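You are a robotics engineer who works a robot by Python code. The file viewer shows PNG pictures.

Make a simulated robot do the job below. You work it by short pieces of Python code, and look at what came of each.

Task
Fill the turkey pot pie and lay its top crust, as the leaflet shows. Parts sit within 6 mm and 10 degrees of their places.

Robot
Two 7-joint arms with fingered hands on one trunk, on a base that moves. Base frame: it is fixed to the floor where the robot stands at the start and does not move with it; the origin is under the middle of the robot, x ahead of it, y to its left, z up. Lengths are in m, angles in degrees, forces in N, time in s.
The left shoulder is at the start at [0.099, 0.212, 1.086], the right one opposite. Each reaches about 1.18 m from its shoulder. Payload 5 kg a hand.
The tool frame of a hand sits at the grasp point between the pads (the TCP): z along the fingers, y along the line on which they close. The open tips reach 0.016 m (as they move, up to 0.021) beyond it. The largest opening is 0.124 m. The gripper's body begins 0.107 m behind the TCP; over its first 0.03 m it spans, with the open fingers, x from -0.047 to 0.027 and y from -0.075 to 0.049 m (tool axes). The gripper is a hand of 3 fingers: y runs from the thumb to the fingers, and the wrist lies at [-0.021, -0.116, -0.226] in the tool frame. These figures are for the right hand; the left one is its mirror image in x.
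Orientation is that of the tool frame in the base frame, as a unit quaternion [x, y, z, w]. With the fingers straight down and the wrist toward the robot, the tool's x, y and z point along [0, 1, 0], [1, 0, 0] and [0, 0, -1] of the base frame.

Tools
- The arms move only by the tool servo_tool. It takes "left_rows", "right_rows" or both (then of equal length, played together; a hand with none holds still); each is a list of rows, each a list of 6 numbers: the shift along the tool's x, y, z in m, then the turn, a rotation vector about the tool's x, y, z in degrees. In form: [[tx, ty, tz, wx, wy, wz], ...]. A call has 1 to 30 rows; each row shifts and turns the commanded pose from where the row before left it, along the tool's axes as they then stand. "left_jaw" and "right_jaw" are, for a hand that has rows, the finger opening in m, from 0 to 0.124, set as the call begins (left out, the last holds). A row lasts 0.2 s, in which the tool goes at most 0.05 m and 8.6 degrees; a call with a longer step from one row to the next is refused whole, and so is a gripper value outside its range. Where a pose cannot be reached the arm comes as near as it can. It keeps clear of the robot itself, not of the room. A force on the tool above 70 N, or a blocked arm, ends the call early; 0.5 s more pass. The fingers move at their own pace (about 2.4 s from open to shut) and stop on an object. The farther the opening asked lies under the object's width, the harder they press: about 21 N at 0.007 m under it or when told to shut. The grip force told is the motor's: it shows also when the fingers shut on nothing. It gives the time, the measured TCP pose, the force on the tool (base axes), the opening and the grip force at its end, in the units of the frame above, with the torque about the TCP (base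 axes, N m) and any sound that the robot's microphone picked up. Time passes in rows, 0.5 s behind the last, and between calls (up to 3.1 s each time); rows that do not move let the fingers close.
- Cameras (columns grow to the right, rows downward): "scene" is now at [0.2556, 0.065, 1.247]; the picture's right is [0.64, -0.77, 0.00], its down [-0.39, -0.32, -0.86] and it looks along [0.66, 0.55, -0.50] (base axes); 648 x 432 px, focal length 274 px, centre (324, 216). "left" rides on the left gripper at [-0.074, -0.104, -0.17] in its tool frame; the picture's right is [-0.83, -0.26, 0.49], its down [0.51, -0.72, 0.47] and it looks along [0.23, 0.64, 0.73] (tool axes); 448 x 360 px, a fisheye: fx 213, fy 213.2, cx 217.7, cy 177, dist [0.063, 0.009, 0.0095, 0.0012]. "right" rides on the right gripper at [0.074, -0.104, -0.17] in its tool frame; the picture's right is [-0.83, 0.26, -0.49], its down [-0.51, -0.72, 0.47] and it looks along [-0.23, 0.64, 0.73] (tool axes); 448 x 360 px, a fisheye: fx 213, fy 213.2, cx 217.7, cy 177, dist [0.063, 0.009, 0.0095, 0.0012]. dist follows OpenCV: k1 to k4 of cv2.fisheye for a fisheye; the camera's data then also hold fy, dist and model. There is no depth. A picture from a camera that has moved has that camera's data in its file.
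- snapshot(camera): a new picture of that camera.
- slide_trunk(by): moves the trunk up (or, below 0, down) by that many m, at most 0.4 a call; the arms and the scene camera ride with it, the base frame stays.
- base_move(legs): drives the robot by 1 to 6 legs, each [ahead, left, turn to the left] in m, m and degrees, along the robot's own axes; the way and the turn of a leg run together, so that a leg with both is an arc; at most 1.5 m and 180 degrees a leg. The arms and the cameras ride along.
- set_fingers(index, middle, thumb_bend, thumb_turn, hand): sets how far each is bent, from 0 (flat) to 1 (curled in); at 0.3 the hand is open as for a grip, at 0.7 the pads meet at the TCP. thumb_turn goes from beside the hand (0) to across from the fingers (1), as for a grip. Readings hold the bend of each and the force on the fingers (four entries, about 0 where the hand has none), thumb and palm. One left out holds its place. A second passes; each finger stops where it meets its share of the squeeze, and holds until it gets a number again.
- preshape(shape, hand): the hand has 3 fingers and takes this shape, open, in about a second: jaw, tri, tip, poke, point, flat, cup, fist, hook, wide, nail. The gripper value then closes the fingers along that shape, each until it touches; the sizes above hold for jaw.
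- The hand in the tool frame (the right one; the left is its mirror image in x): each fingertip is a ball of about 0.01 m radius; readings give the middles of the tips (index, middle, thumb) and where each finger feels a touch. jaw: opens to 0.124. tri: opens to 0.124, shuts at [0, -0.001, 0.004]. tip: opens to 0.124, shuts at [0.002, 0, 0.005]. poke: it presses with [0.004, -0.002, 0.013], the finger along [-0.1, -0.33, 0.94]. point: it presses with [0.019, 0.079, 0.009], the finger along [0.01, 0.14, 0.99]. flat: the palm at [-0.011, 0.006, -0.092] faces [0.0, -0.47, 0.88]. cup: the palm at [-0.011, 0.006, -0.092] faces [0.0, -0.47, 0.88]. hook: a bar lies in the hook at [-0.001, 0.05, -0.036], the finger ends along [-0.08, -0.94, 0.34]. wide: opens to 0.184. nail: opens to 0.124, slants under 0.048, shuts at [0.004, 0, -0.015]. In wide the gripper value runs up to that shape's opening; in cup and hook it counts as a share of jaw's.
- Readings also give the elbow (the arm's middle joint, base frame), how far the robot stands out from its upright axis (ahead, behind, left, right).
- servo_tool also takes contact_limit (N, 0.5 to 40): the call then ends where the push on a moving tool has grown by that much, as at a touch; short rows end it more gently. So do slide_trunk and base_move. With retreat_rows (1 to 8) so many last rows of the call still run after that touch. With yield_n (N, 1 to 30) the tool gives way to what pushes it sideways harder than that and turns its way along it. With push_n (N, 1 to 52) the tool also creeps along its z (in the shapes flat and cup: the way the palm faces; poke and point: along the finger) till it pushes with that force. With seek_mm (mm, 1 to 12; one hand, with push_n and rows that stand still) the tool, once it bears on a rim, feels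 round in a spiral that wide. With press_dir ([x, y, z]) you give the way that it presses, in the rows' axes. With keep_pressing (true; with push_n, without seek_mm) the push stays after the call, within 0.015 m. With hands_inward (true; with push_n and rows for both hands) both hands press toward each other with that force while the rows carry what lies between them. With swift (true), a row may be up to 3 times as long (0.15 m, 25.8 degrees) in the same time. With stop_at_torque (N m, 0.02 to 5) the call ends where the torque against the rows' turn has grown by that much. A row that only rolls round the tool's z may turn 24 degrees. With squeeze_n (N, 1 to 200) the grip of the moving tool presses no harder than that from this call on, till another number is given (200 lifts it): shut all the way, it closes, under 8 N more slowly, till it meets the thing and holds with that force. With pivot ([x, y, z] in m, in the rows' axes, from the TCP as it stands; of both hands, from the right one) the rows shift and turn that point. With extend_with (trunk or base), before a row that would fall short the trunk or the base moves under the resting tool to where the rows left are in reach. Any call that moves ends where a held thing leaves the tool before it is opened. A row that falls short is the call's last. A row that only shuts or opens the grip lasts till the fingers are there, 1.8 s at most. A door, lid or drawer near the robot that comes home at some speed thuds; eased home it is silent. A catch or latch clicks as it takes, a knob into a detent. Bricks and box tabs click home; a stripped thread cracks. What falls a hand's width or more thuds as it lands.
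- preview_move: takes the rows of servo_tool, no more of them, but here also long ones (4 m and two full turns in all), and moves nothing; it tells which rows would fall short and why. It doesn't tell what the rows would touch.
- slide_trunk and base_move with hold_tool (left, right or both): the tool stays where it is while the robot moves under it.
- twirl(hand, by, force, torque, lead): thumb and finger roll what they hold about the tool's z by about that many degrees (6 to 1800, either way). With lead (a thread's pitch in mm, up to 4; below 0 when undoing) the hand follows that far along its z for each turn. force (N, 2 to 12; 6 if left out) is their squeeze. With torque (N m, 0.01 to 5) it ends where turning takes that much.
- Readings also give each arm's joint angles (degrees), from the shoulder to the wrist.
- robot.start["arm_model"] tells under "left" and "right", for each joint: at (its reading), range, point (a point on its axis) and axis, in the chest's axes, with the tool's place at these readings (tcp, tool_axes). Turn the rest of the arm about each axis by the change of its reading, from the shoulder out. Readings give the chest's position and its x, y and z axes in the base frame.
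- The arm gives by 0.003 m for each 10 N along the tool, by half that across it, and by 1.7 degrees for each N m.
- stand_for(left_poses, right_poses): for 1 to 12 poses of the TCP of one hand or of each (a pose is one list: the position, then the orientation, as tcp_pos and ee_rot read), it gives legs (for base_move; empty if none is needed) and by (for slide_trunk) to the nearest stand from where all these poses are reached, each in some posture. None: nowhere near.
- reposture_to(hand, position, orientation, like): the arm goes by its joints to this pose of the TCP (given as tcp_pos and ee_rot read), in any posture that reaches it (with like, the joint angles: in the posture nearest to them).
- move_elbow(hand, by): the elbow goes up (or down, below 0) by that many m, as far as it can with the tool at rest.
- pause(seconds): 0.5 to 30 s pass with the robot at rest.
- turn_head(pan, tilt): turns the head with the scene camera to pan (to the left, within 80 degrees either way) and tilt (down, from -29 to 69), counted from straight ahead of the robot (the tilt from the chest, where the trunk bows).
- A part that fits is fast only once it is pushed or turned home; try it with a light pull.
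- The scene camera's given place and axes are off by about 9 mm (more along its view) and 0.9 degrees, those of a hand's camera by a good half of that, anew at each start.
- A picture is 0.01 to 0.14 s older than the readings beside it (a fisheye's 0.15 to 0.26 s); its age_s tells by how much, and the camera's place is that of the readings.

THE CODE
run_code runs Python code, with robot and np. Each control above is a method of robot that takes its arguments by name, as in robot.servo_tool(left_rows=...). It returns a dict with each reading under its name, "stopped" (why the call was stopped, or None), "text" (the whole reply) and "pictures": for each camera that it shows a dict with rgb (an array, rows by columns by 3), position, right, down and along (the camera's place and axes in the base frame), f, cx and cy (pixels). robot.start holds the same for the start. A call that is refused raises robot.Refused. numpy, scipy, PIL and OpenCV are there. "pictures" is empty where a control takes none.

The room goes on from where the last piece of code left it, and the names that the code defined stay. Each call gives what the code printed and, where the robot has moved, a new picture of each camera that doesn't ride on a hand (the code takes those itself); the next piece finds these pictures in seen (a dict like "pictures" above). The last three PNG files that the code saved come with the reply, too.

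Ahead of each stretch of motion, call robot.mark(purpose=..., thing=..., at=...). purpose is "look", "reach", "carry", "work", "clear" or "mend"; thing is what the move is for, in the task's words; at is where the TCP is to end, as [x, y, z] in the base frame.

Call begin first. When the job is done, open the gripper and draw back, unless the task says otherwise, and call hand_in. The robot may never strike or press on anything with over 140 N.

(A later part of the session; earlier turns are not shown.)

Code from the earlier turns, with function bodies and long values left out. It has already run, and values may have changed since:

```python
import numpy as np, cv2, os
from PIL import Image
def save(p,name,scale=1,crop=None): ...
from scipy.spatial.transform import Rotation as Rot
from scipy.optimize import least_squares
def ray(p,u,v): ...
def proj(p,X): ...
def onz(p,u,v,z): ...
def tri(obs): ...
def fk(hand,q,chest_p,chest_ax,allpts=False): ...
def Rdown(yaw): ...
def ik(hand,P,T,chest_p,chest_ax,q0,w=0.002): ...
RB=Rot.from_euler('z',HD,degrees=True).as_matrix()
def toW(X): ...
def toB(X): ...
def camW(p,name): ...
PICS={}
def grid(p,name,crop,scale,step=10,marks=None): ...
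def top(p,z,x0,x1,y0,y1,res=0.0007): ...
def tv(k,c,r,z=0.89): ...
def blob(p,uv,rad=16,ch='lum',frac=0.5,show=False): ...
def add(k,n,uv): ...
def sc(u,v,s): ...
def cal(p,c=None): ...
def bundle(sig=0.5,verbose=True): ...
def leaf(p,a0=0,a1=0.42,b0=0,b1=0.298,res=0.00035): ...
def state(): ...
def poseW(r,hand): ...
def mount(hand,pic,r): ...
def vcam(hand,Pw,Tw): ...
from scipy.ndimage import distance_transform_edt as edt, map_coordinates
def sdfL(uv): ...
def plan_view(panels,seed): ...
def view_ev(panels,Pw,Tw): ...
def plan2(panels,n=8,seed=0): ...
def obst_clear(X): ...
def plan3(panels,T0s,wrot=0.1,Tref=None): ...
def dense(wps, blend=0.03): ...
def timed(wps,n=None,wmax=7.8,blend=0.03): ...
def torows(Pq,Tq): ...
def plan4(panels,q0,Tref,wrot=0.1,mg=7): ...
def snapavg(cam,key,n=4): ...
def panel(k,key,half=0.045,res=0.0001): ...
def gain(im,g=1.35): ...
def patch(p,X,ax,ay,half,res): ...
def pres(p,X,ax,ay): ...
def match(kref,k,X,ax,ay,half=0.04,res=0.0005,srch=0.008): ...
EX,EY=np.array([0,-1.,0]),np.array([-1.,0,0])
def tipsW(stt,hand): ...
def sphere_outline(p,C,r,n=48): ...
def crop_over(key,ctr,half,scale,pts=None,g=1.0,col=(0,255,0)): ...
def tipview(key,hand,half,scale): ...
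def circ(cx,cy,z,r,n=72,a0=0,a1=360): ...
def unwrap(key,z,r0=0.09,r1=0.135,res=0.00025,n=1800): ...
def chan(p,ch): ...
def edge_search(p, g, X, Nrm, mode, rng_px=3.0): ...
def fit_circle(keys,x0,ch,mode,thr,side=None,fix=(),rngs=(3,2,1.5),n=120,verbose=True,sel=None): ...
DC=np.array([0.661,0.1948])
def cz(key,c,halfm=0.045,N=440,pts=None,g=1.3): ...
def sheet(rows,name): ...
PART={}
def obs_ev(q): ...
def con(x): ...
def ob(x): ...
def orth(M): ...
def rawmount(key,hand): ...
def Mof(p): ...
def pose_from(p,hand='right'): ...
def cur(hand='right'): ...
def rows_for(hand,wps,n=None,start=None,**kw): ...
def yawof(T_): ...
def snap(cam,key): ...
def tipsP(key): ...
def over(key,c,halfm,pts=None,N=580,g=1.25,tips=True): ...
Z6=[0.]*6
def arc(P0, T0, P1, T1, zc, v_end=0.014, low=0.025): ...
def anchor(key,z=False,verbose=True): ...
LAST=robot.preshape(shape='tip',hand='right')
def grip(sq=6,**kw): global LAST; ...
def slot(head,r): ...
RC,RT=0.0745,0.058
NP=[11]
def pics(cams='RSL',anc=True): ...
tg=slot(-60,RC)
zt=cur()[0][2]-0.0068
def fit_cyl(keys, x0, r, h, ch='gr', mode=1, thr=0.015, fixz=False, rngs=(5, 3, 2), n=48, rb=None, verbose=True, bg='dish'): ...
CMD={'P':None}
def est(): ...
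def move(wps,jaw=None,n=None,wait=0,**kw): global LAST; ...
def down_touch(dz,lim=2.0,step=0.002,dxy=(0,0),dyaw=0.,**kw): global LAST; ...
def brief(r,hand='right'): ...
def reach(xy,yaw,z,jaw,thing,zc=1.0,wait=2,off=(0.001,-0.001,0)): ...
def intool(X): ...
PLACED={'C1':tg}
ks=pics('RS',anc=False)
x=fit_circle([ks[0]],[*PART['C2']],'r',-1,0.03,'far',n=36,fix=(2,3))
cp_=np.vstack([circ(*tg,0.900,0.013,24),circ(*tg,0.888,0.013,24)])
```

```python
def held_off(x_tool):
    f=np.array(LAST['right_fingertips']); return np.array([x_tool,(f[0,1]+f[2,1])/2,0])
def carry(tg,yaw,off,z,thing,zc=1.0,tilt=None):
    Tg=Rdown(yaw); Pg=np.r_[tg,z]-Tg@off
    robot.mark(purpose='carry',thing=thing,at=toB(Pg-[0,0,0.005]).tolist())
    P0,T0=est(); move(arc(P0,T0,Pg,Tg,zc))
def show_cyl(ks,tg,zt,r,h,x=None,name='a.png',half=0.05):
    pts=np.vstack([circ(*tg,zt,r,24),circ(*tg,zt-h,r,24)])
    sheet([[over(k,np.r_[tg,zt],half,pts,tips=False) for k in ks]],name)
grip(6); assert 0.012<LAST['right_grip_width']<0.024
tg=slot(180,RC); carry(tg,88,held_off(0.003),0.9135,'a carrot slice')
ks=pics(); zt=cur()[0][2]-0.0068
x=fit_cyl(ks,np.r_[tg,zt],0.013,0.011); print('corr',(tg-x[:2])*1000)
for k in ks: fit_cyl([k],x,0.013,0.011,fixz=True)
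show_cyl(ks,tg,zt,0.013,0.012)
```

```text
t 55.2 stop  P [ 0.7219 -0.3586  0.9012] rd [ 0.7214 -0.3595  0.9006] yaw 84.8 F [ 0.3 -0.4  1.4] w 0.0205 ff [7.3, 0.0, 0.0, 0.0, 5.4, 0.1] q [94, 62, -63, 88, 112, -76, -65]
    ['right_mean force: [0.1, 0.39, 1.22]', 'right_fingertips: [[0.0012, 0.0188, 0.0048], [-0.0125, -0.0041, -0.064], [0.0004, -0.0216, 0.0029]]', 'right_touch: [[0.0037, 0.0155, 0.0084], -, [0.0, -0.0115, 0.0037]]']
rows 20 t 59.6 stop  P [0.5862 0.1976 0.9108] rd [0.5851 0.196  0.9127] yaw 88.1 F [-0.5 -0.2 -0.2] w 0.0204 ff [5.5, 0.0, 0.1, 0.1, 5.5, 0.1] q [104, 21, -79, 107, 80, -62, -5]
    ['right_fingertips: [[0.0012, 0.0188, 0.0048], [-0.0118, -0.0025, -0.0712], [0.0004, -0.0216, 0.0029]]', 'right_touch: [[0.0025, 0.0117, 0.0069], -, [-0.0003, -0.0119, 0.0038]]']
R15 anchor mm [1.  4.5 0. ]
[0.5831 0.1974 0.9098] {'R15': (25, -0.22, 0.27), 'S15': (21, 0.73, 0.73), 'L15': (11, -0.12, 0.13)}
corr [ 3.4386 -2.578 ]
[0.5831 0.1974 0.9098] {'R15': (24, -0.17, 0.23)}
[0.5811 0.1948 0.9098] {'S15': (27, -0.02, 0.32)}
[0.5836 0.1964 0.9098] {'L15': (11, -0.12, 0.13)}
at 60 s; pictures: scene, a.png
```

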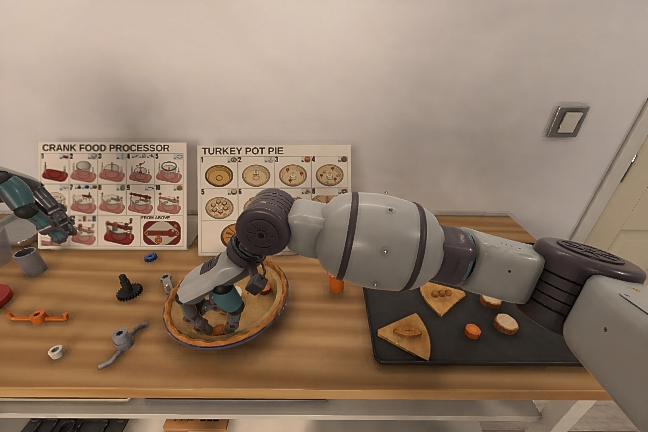

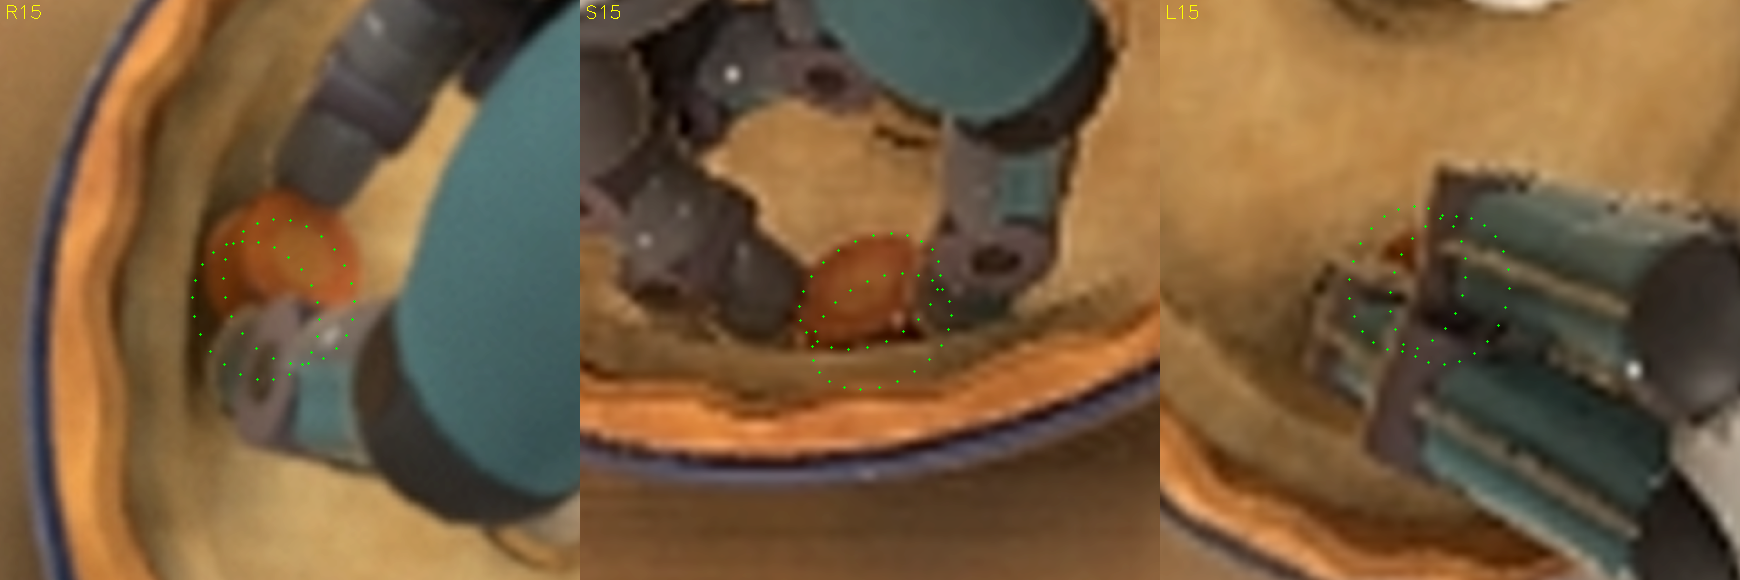

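```python
def anchor(key,z=False,verbose=True):
    p0=PICS[key]
    if 'pos0' in p0: p0['position']=p0['pos0'].copy()
    p0['pos0']=p0['position'].copy(); p=cal(p0); n=180
    t=np.radians(np.linspace(0,360,n,endpoint=False)); Nr=np.stack([np.cos(t),np.sin(t),0*t],1); Tg_=np.stack([-np.sin(t),np.cos(t),0*t],1)
    gr,br,lr_=chan(p,'gr'),chan(p,'br'),chan(p,'lr'); smp=lambda g,Q:map_coordinates(g,[Q[:,1],Q[:,0]],order=1,mode='nearest')
    d=np.zeros(3)
    for rg in (3,2,2):
        X=circ(*DC,0.9185,0.111,n); v=X-p['position']; v/=np.linalg.norm(v,axis=1,keepdims=True); c=(v*Nr).sum(1)
        q,nn,st_,ok=edge_search(p,gr,X+d,(Nr,Tg_),-1,rg)
        ok&=(st_>0.02)&(c>0.12)&(smp(br,q-2.5*nn)<0.6)&(smp(gr,q-2.5*nn)>0.66)&(smp(gr,q-2.5*nn)<0.88)&(smp(gr,q+2*nn)<0.7)
        X2=circ(*DC,0.9176,0.1249,n); q2,n2,s2,ok2=edge_search(p,lr_,X2+d,(Nr,Tg_),1,rg)
        ok2&=(s2>0.05)&(c<0.0)&(c>-0.45)&(smp(br,q2-1.5*n2)>0.8)&(smp(br,q2+3*n2)<0.7)
        if p0['name']!='right': ok2[:]=False
        def f(y):
            dd=np.r_[y,0]
            a=((proj(p,X+dd)-q)*nn).sum(1)[ok]; b=((proj(p,X2+dd)-q2)*n2).sum(1)[ok2]
            return np.r_[a,b,y/0.002*0.4]
        d[:2]=least_squares(f,d[:2],loss='cauchy',f_scale=0.4,x_scale=0.001).x
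    p0['position']=p0['position']-d; p0['anch']=(int(ok.sum()),int(ok2.sum()))
    if verbose: print(key,'anchor mm',(-d*1000).round(1),p0['anch'])
    return -d
for k in ('R7','R8','R12','R13','R15','S15','L15'): anchor(k)
p=PICS['R15']; im=cv2.resize(p['rgb'],None,fx=3,fy=3,interpolation=cv2.INTER_CUBIC)
for a,b in proj(cal(p),np.vstack([circ(*DC,0.9185,0.111),circ(*DC,0.9176,0.1249),circ(*tg,zt,0.013,24),circ(*PLACED['C1'],0.9,0.013,24)])): cv2.circle(im,(int(a*3+1),int(b*3+1)),1,(0,255,0),-1)
Image.fromarray(im).save('b.png')
x=fit_cyl(ks[:1],np.r_[tg,zt],0.013,0.011,fixz=True); print('corr',(tg-x[:2])*1000)
show_cyl(ks,tg,zt,0.013,0.012)
```

```text
R7 anchor mm [-1.4 -1.4 -0. ] (92, 20)
R8 anchor mm [-1.4  0.1 -0. ] (93, 20)
R12 anchor mm [-0.1  2.3 -0. ] (98, 0)
R13 anchor mm [-1.7  0.7 -0. ] (124, 0)
R15 anchor mm [-1.3 -1.1 -0. ] (7, 24)
S15 anchor mm [ 0.6  0.6 -0. ] (34, 0)
L15 anchor mm [ 0.9  2.2 -0. ] (68, 0)
[0.5835 0.1957 0.904 ] {'R15': (24, -0.34, 0.35)}
corr [ 2.9734 -0.9094]
at 60 s; pictures: b.png, a.png
```

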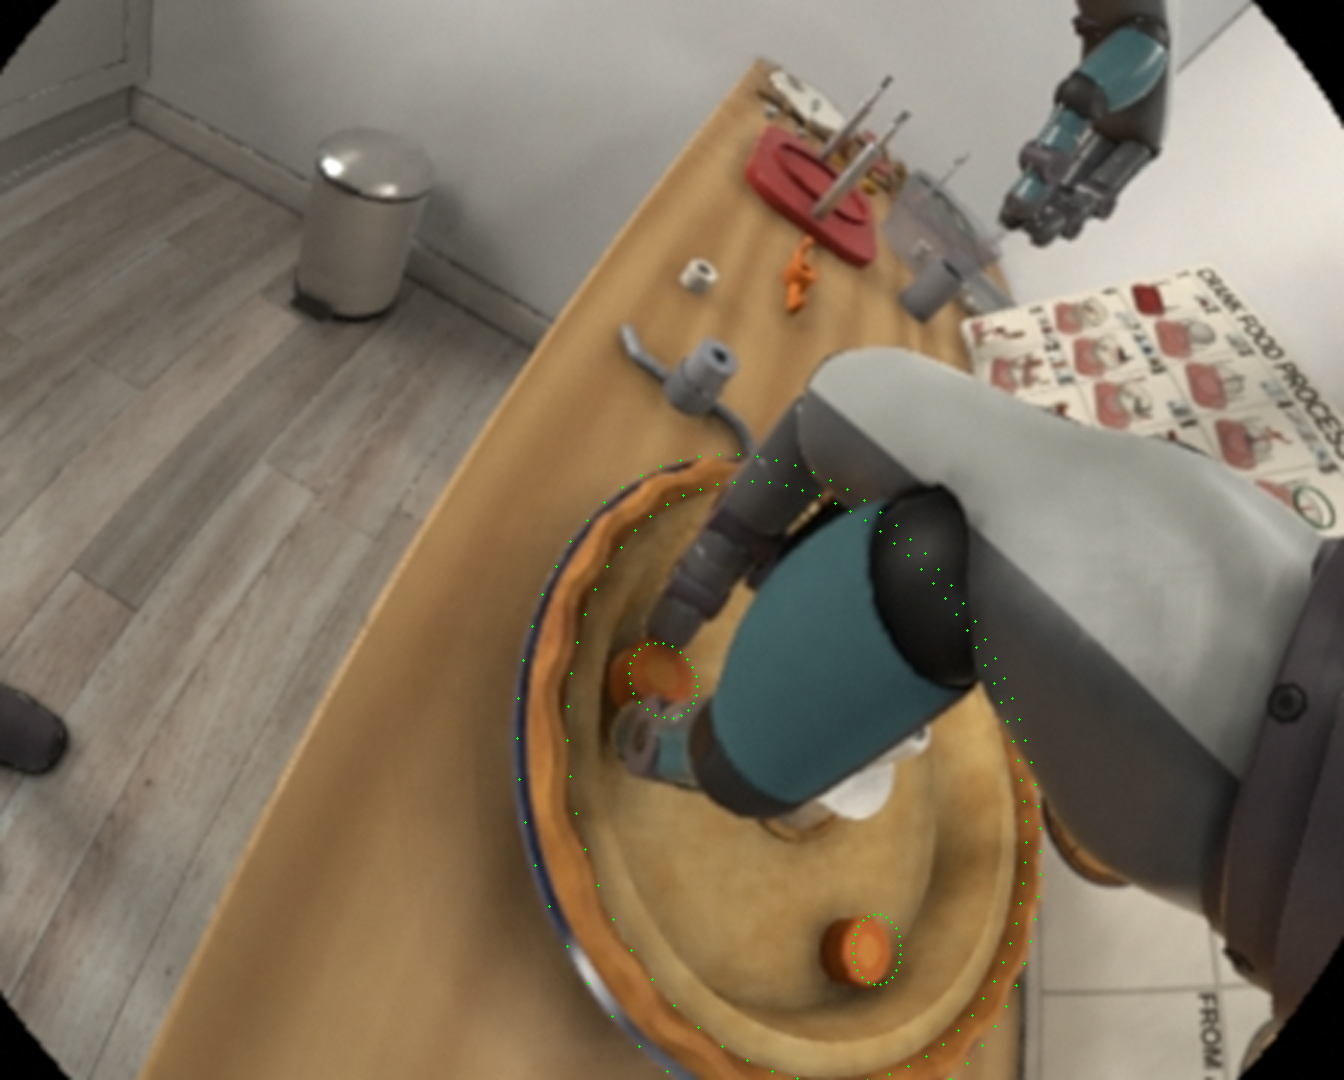

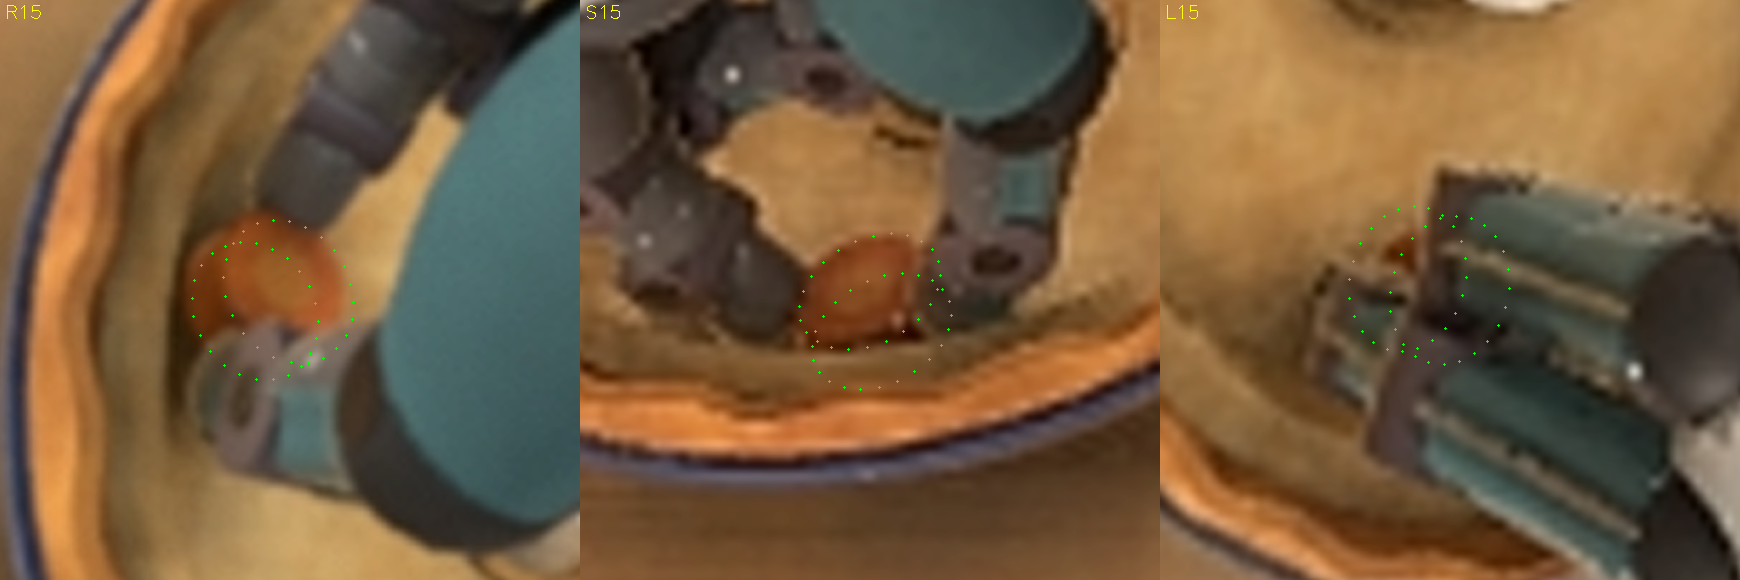

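```python
def anchor(key,z=False,verbose=True):
    p0=PICS[key]
    if 'pos0' in p0: p0['position']=p0['pos0'].copy()
    p0['pos0']=p0['position'].copy(); p=cal(p0); n=180
    t=np.radians(np.linspace(0,360,n,endpoint=False)); Nr=np.stack([np.cos(t),np.sin(t),0*t],1); Tg_=np.stack([-np.sin(t),np.cos(t),0*t],1)
    gr,br,lr_=chan(p,'gr'),chan(p,'br'),chan(p,'lr'); smp=lambda g,Q:map_coordinates(g,[Q[:,1],Q[:,0]],order=1,mode='nearest')
    d=np.zeros(3); pr=np.array([.002,.002,.002 if p0['name']=='right' else 1e-5])
    for rg in (4,3,2,2):
        X=circ(*DC,0.9185,0.111,n); v=X-p['position']; v/=np.linalg.norm(v,axis=1,keepdims=True); c=(v*Nr).sum(1)
        q,nn,st_,ok=edge_search(p,gr,X+d,(Nr,Tg_),-1,rg)
        ok&=(st_>0.02)&(c>0.12)&(smp(br,q-2.5*nn)<0.6)&(smp(gr,q-2.5*nn)>0.66)&(smp(gr,q-2.5*nn)<0.88)&(smp(gr,q+2*nn)<0.7)
        X2=circ(*DC,0.9176,0.1249,n); q2,n2,s2,ok2=edge_search(p,lr_,X2+d,(Nr,Tg_),1,rg)
        ok2&=(s2>0.05)&(c<0.0)&(c>-0.45)&(smp(br,q2-1.5*n2)>0.8)&(smp(br,q2+3*n2)<0.7)
        if p0['name']!='right': ok2[:]=False
        def f(dd):
            a=((proj(p,X+dd)-q)*nn).sum(1)[ok]; b=((proj(p,X2+dd)-q2)*n2).sum(1)[ok2]
            return np.r_[a,b,dd/pr*0.5]
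        d=least_squares(f,d,loss='soft_l1',f_scale=0.5,x_scale=0.001).x
    p0['position']=p0['position']-d; p0['anch']=(int(ok.sum()),int(ok2.sum()))
    if verbose: print(key,'anchor mm',(-d*1000).round(1),p0['anch'])
    return -d
for k in ('R7','R8','R12','R13','R15'): anchor(k)
x=fit_cyl(ks[:1],np.r_[tg,zt+0.002],0.013,0.011,fixz=True); print('corr',(tg-x[:2])*1000)
down_touch(0.010,dxy=(0.0022,-0.001))
ks=pics(); show_cyl(ks,tg,0.900,0.013,0.012)
```

```text
R7 anchor mm [-1.4 -1.3 -0. ] (92, 20)
R8 anchor mm [-1.4  0.1 -0.4] (93, 20)
R12 anchor mm [-0.2  0.4  2.1] (120, 0)
R13 anchor mm [-1.7  1.1 -0.7] (123, 0)
R15 anchor mm [-2.8 -2.7  6.1] (55, 26)
[0.5844 0.197  0.906 ] {'R15': (21, -0.11, 0.23)}
corr [ 2.1025 -2.1595]
t 61.0 stop stopped in row 4 (right hand): the force on the tool changed P [0.5888 0.1959 0.9073] rd [0.5875 0.1948 0.9081] yaw 88.1 F [-0.5  0.4  0.5] w 0.0184 ff [5.7, 0.0, 0.0, 0.0, 5.6, 0.1] q [103, 21, -79, 107, 79, -62, -5]
    ['right_fingertips: [[0.0012, 0.0188, 0.0048], [-0.0118, -0.0025, -0.0712], [-0.0011, -0.0209, 0.0042]]', 'right_touch: [[0.0026, 0.0128, 0.0066], -, [-0.0012, -0.0123, 0.0037]]']
R16 anchor mm [-2.3 -1.9  0.1]
at 61 s; pictures: scene, a.png
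```

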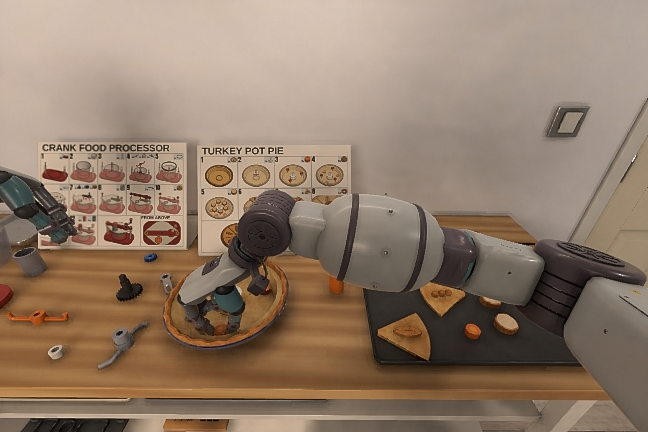

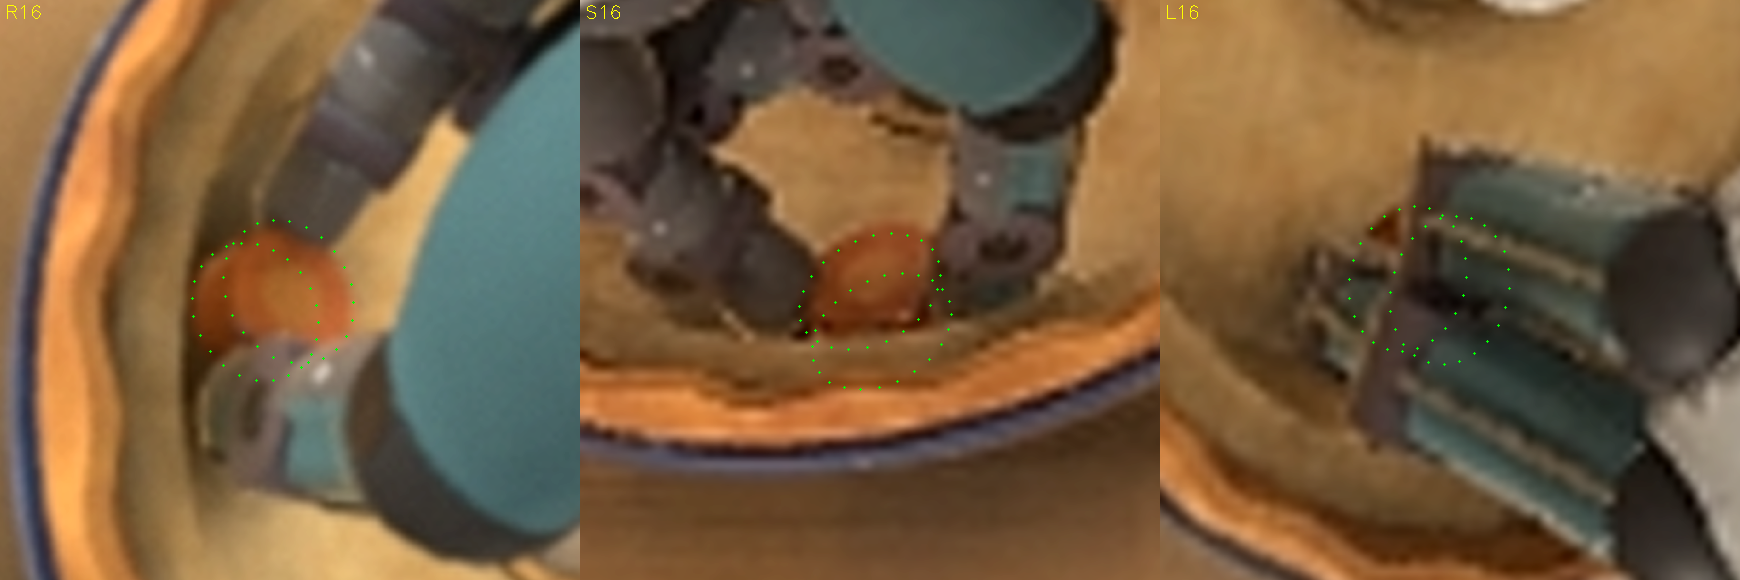

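```python
import time
def pics(cams='RSL',anc=True):
    time.sleep(0.7)
    NP[0]+=1; ks=[]
    for c in cams:
        k='%s%d'%(c,NP[0]); snap({'R':'right','S':'scene','L':'left'}[c],k); ks.append(k)
        if anc or c!='R': 
            d=anchor(k,verbose=False)
            if c=='R': print(k,'anchor mm',(d*1000).round(1),PICS[k]['anch'],'P',PICS[k]['pose'][0].round(4))
    return ks
PLACED['C2']=tg
reach(PART['C3'][:2],15,0.9025,0.032,'a carrot slice')
ks=pics(anc=False); print(cur()[0])
x=fit_circle([ks[0]],[*PART['C3']],'r',-1,0.03,'far',n=36,fix=(2,3)); print('in tool',intool(x[:3]).round(4))
cp_=np.vstack([circ(*tg,0.900,0.013,24),circ(*tg,0.888,0.013,24)])
sheet([[over(ks[0],x[:3],0.05,circ(*x,24)),over(ks[1],np.r_[tg,0.9],0.05,cp_,tips=False),over(ks[2],np.r_[tg,0.9],0.05,cp_,tips=False)]],'a.png')
```

```text
rows 22 t 66.8 stop  P [ 0.5929 -0.2941  0.9018] rd [ 0.5928 -0.2942  0.9006] yaw 15.3 F [0.5 0.9 0.9] w 0.0305 ff [1.5, 0.0, 0.0, 0.1, 0.0, 0.0] q [93, 79, -72, 133, 55, -59, 46]
    ['right_fingertips: [[0.0007, 0.0264, 0.0053], [-0.0131, -0.0048, -0.0567], [0.0, -0.0272, 0.0041]]', 'right_touch: [[0.0042, 0.0291, 0.0173], -, -]']
[ 0.5929 -0.2941  0.9018]
[ 0.587  -0.2946  0.8943  0.0127] {'R17': (18, 0.02, 0.11)}
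in tool [ 0.0011 -0.0058  0.0075]
at 67 s; pictures: scene, a.png
```

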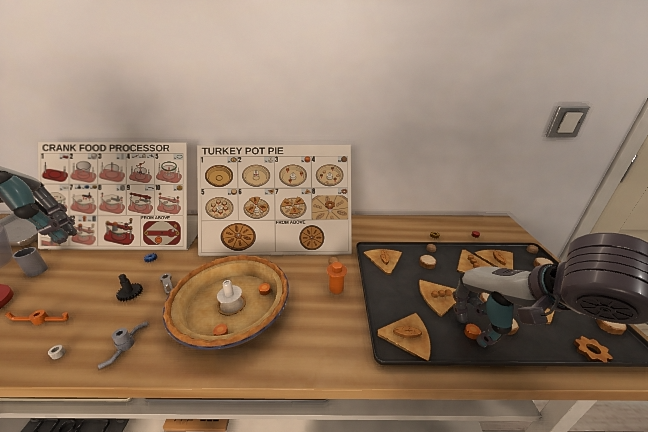

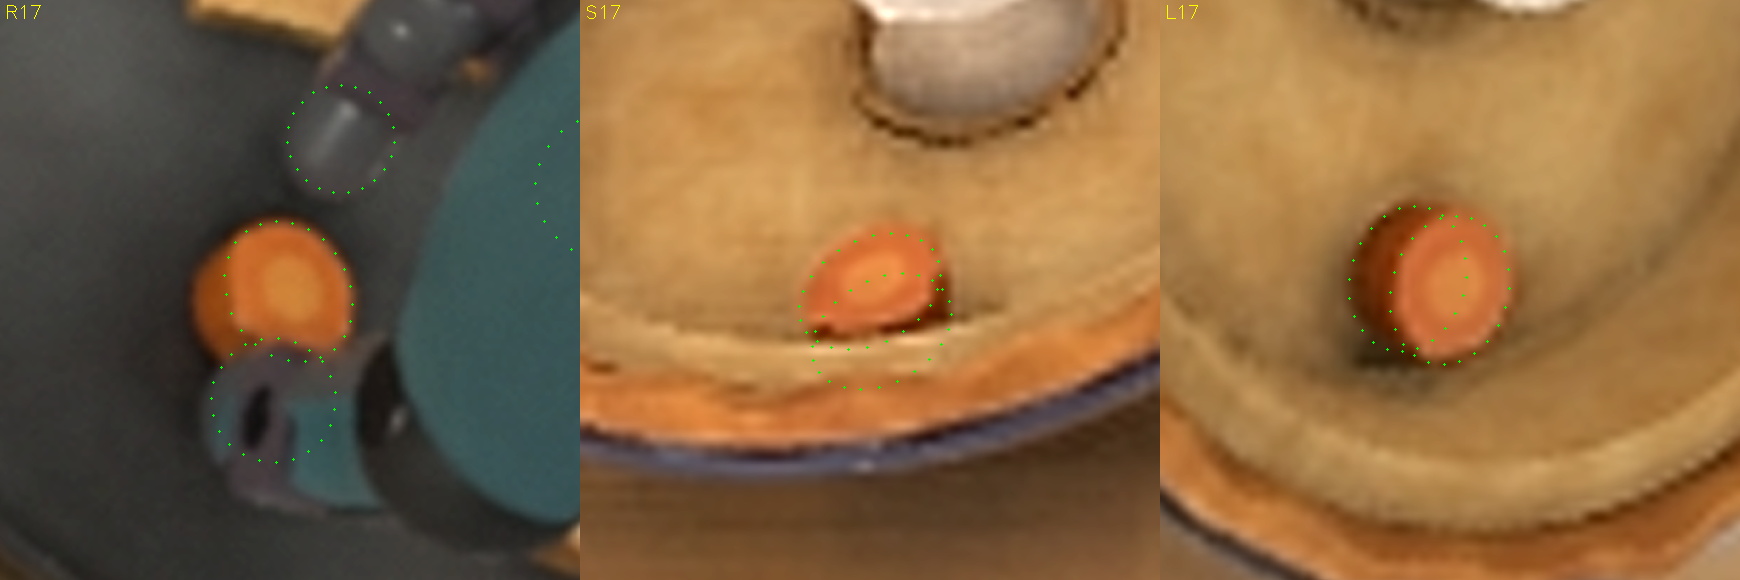

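```python
def est():
    Pc_,Tc_=cur(); Pm=0.6*Pc_+0.4*poseW(LAST,'right')[0]
    if CMD['P'] is not None: 
        d=Pm-CMD['P']; Pm=CMD['P']+d*np.array([0.5,0.5,1.0 if CMD.get('zfree') else 0.5]) if np.linalg.norm(d[:2])<0.0025 else Pm
    if CMD.get('T') is not None:
        e=Rot.from_matrix(Tc_@CMD['T'].T).as_rotvec()
        if np.degrees(np.linalg.norm(e))<1.5: Tc_=Rot.from_rotvec(0.35*e).as_matrix()@CMD['T']
    return Pm,Tc_
def move(wps,jaw=None,n=None,wait=0,**kw):
    global LAST
    rows,Pq,Tq=rows_for('right',wps,n=n,start=est()); rows=[Z6]*wait+rows
    assert len(rows)<=30,len(rows)
    pv=robot.preview_move(right_rows=rows)
    if not pv['text'].startswith('every'): print(pv['text']); raise RuntimeError('out of reach')
    if jaw is not None: kw['right_jaw']=float(jaw)
    LAST=robot.servo_tool(right_rows=rows,**kw); print('rows',len(rows),end=' '); brief(LAST)
    ok=LAST['stopped'] is None
    CMD['P']=Pq[-1].copy() if ok else None; CMD['T']=Tq[-1].copy() if ok else None; CMD['zfree']=False
    Pn,Tn=cur(); print('    err mm',((Pn-Pq[-1])*1000).round(1),'deg',np.degrees(Rot.from_matrix(Tn@Tq[-1].T).as_rotvec()).round(2))
def down_touch(dz,lim=2.0,step=0.002,dxy=(0,0),dyaw=0.,**kw):
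    global LAST
    P0,T0=est(); n=int(np.ceil(dz/step)); Pq=[P0];Tq=[T0]
    for i in range(n):
        f=min((i+1)/min(2,n),1)
        Pq.append(P0+np.r_[np.array(dxy)*f,-dz*(i+1)/n]); Tq.append(Rot.from_euler('z',dyaw*f,degrees=True).as_matrix()@T0)
    LAST=robot.servo_tool(right_rows=torows(Pq,Tq),contact_limit=lim,**kw); brief(LAST)
    CMD['P']=Pq[-1].copy(); CMD['T']=Tq[-1].copy(); CMD['zfree']=True
grip(6); assert 0.012<LAST['right_grip_width']<0.024
tg=slot(60,RC); carry(tg,-22,held_off(0.002),0.9135,'a carrot slice')
ks=pics(); zt=cur()[0][2]-0.0068
x=fit_cyl(ks,np.r_[tg,zt],0.013,0.011); print('corr',(tg-x[:2])*1000)
for k in ks: fit_cyl([k],x,0.013,0.011,fixz=True)
show_cyl(ks,tg,zt,0.013,0.012)
```

```text
t 68.1 stop  P [ 0.5927 -0.2946  0.9015] rd [ 0.5925 -0.2946  0.9003] yaw 15.2 F [ 0.1 -0.5  0.4] w 0.0213 ff [6.8, 0.0, 0.0, 0.0, 5.8, 0.0] q [93, 79, -72, 133, 55, -59, 46]
    ['right_mean force: [0.65, 0.31, 1.57]', 'right_fingertips: [[0.0021, 0.0191, 0.0053], [-0.0135, -0.0055, -0.0643], [-0.0003, -0.0209, 0.003]]', 'right_touch: [[0.003, 0.0132, 0.0071], -, [0.0012, -0.012, 0.0043]]']
rows 20 t 72.7 stop  P [0.6953 0.2549 0.9175] rd [0.6955 0.2536 0.9165] yaw -22.3 F [-0.3  0.   0.2] w 0.0213 ff [5.5, 0.0, 0.0, 0.0, 5.6, 0.0] q [118, -2, -95, 90, 54, -100, 113]
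    ['right_fingertips: [[0.0021, 0.0191, 0.0053], [-0.0128, -0.0037, -0.0699], [-0.0003, -0.0209, 0.003]]', 'right_touch: [[0.0016, 0.0114, 0.0046], -, [0.0013, -0.0119, 0.0034]]']
    err mm [-3.  -2.2  4. ] deg [ 0.1   0.04 -0.28]
R18 anchor mm [-0.3  1.9 -0.7] (59, 30) P [0.6953 0.2549 0.9175]
[0.6951 0.2575 0.9088] {'R18': (29, -0.02, 0.23), 'S18': (31, -0.35, 0.69), 'L18': (37, -0.11, 0.58)}
corr [3.1218 1.8268]
[0.6948 0.2575 0.9088] {'R18': (29, -0.12, 0.23)}
[0.6983 0.2571 0.9088] {'S18': (34, -0.2, 0.31)}
[0.6955 0.2577 0.9088] {'L18': (37, -0.12, 0.47)}
at 73 s; pictures: scene, a.png
```

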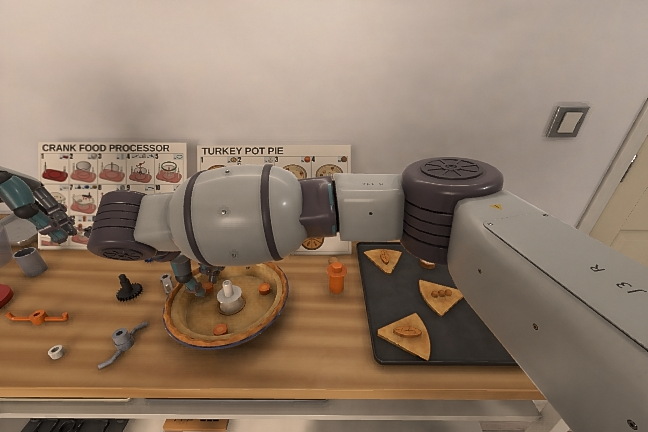

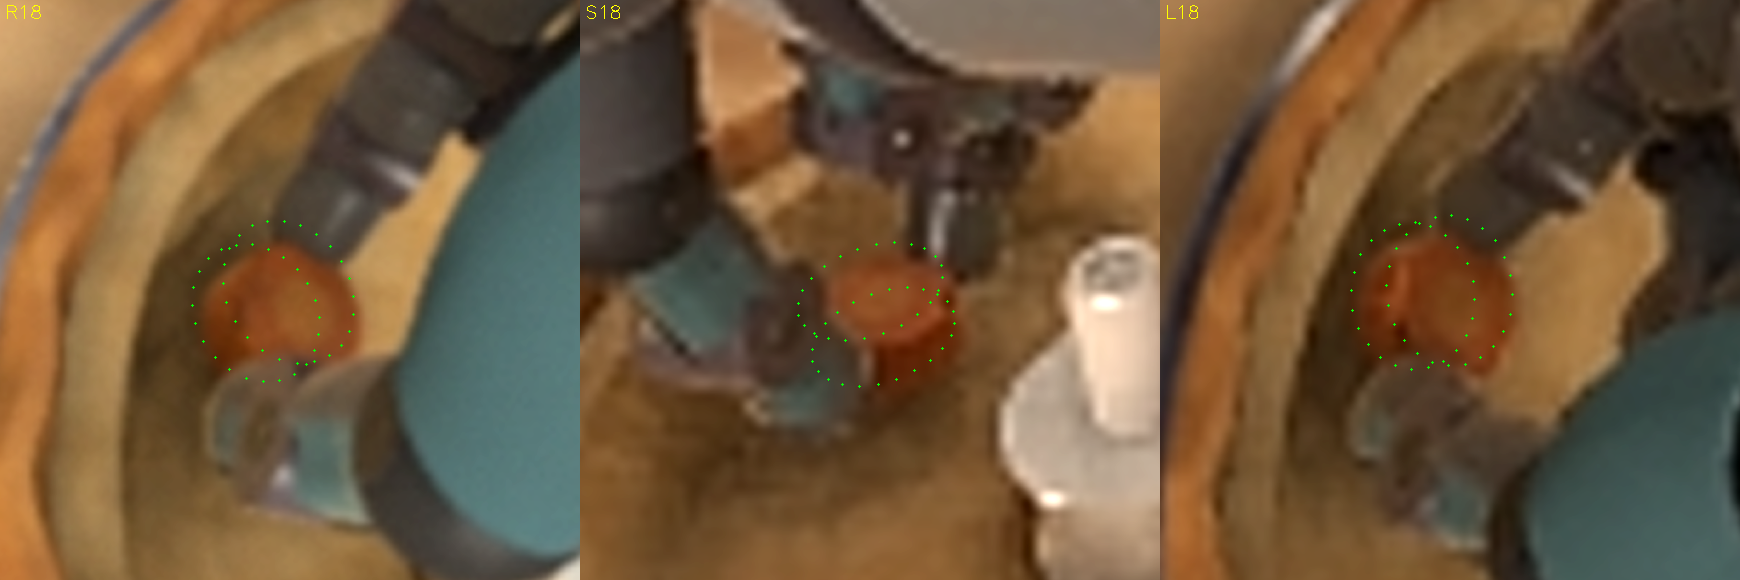

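```python
down_touch(0.015,dxy=(0.0028,0.0018),step=0.0025)
ks=pics(); x=fit_cyl(ks,np.r_[tg,0.900],0.013,0.011,fixz=True); print('err',(x[:2]-tg)*1000); show_cyl(ks,tg,0.900,0.013,0.012)
# mushrooms on the tray
def fit_mush(keys,xy):
    return fit_cyl(keys,np.r_[xy,0.8895],0.0115,0.006,ch='r',mode=-1,thr=0.008,fixz=True,rngs=(4,3,2),rb=0.0125,bg='tray')
for n,(c,r_),kk in (('M1',(720,50),['S1','S2','R0','L0','R3']),('M2',(1013,56),['S1','S2','R0','L0','S0']),('M3',(1001,187),['S1','S2','R0','L0','S0'])):
    X=onz(cal(PICS['S1']),*tv('S1',c,r_),0.888); print(X); PART[n]=fit_mush(kk,X[:2])
sheet([[over(k,PART[n],0.03,np.vstack([circ(*PART[n][:2],0.883,0.0125,24),circ(*PART[n][:2],0.895,0.006,12)]),N=400,tips=False) for k in ('S0','S1','R0','S17')] for n in ('M1','M2','M3')],'b.png')
```

```text
t 74.3 stop stopped in row 6 (right hand): the force on the tool changed P [0.7005 0.2603 0.9069] rd [0.6993 0.26   0.9083] yaw -22.3 F [-0.  -0.5  0.2] w 0.0213 ff [6.1, 0.0, 0.1, 0.0, 5.9, 0.1] q [118, -2, -96, 88, 54, -99, 112]
    ['right_fingertips: [[0.0021, 0.0191, 0.0053], [-0.0128, -0.0037, -0.0699], [-0.0003, -0.0209, 0.003]]', 'right_touch: [[0.0017, 0.0126, 0.0058], -, [0.0009, -0.0135, 0.0045]]']
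R19 anchor mm [-0.9  0.7  0.2] (40, 31) P [0.7005 0.2603 0.9069]
[0.7002 0.2621 0.9   ] {'R19': (32, -0.3, 0.4), 'S19': (35, -0.5, 0.7), 'L19': (34, 0.1, 0.2)}
err [1.9379 2.7717]
[ 0.8593 -0.3098  0.888 ]
[ 0.8623 -0.3095  0.8895] {'S1': (48, -0.68, 0.68), 'S2': (48, -0.51, 0.51), 'R0': (43, -0.5, 0.68), 'L0': (48, 0.31, 0.31), 'R3': (48, 0.12, 0.15)}
[ 0.8522 -0.5899  0.888 ]
[ 0.8522 -0.5898  0.8895] {'S1': (33, -0.48, 0.48), 'S2': (40, -0.58, 0.58), 'R0': (41, -0.54, 0.58), 'L0': (48, -0.07, 0.39), 'S0': (48, -0.42, 0.42)}
[ 0.7281 -0.578   0.888 ]
[ 0.7272 -0.5772  0.8895] {'S1': (36, -0.31, 0.33), 'S2': (35, -0.23, 0.23), 'R0': (45, -0.29, 0.49), 'L0': (48, -0.24, 0.25), 'S0': (34, -0.42, 0.53)}
at 74 s; pictures: scene, a.png, b.png
```

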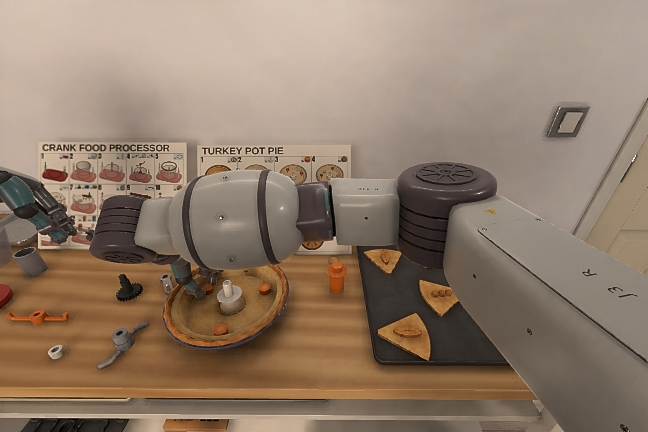

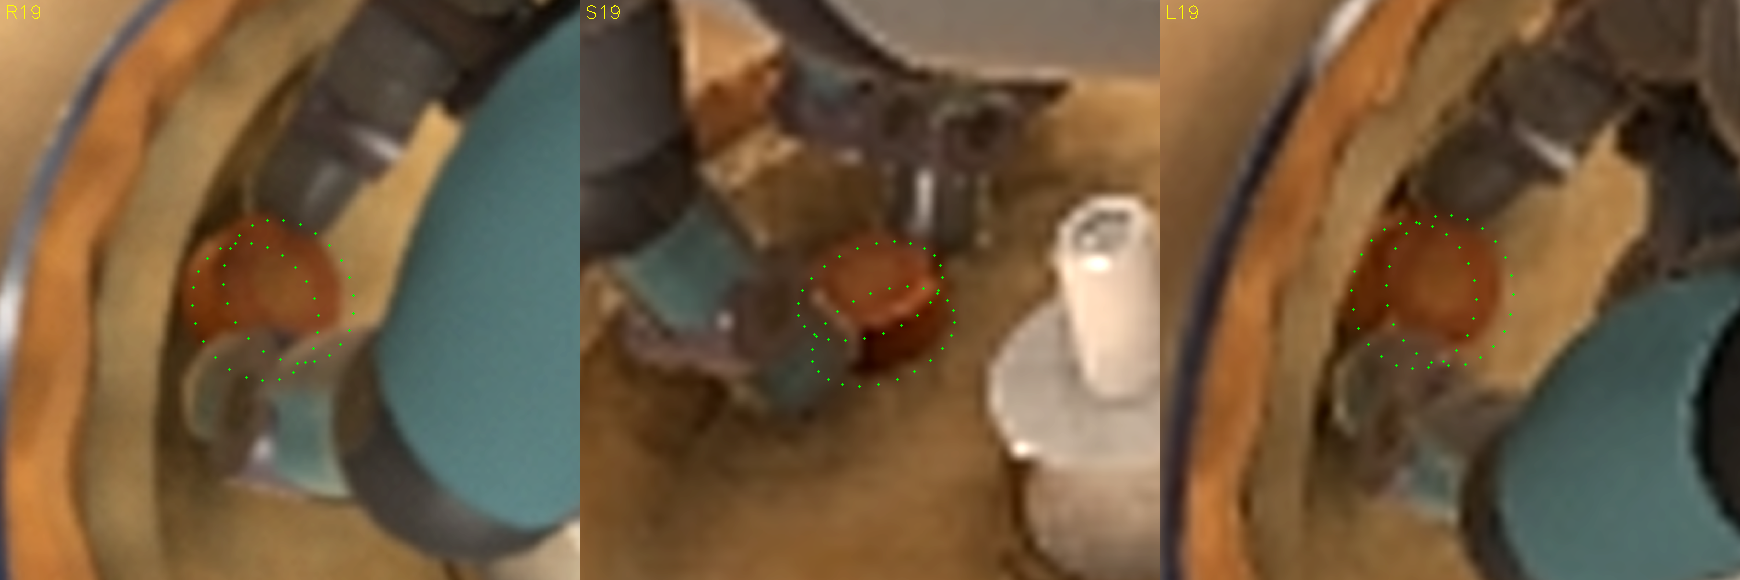

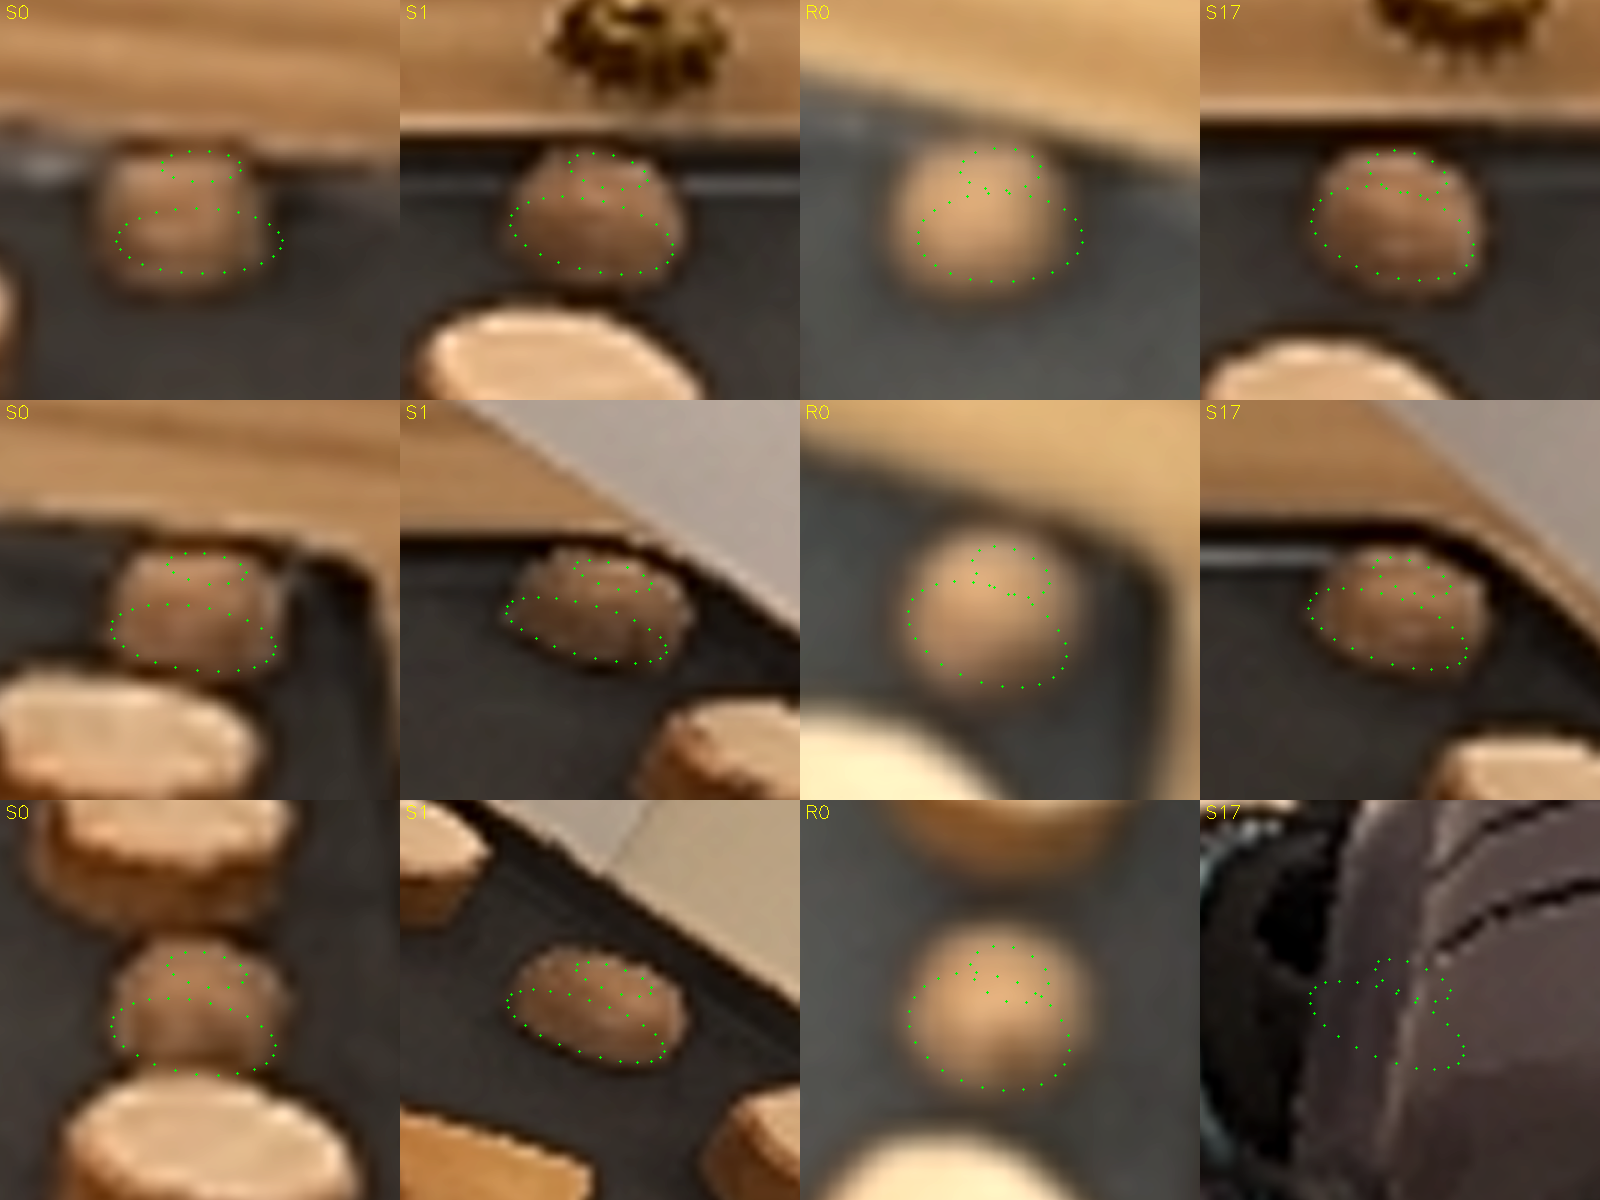

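```python
def nudge(d,dyaw=0.,**kw):
    global LAST
    P0,T0=est(); d=np.r_[d,0][:3]; T1=Rot.from_euler('z',dyaw,degrees=True).as_matrix()@T0
    LAST=robot.servo_tool(right_rows=torows([P0,P0+d],[T0,T1]),**kw); brief(LAST); CMD['P']=P0+d; CMD['T']=T1
nudge([-0.0013,-0.0019])
ks=pics(); x=fit_cyl(ks,np.r_[tg,0.900],0.013,0.011,fixz=True); print('err',(x[:2]-tg)*1000); show_cyl(ks,tg,0.900,0.013,0.012)
```

```text
t 74.9 stop  P [0.6989 0.2579 0.9076] rd [0.698  0.2568 0.9088] yaw -22.3 F [-0.1 -0.3  1.4] w 0.0183 ff [5.9, 0.0, 0.0, 0.0, 5.1, 0.0] q [118, -2, -96, 89, 54, -99, 112]
    ['right_fingertips: [[0.0021, 0.0191, 0.0053], [-0.0123, -0.0022, -0.0712], [0.0011, -0.0206, 0.0039]]', 'right_touch: [[0.002, 0.0122, 0.0067], -, [0.0002, -0.0123, 0.0042]]']
R20 anchor mm [-0.3  0.7 -0.1] (45, 30) P [0.6989 0.2579 0.9076]
[0.6996 0.2592 0.9   ] {'R20': (31, 0.18, 0.65), 'S20': (36, -0.28, 0.42), 'L20': (34, -0.33, 0.9)}
err [ 1.349  -0.0934]
at 75 s; pictures: scene, a.png
```

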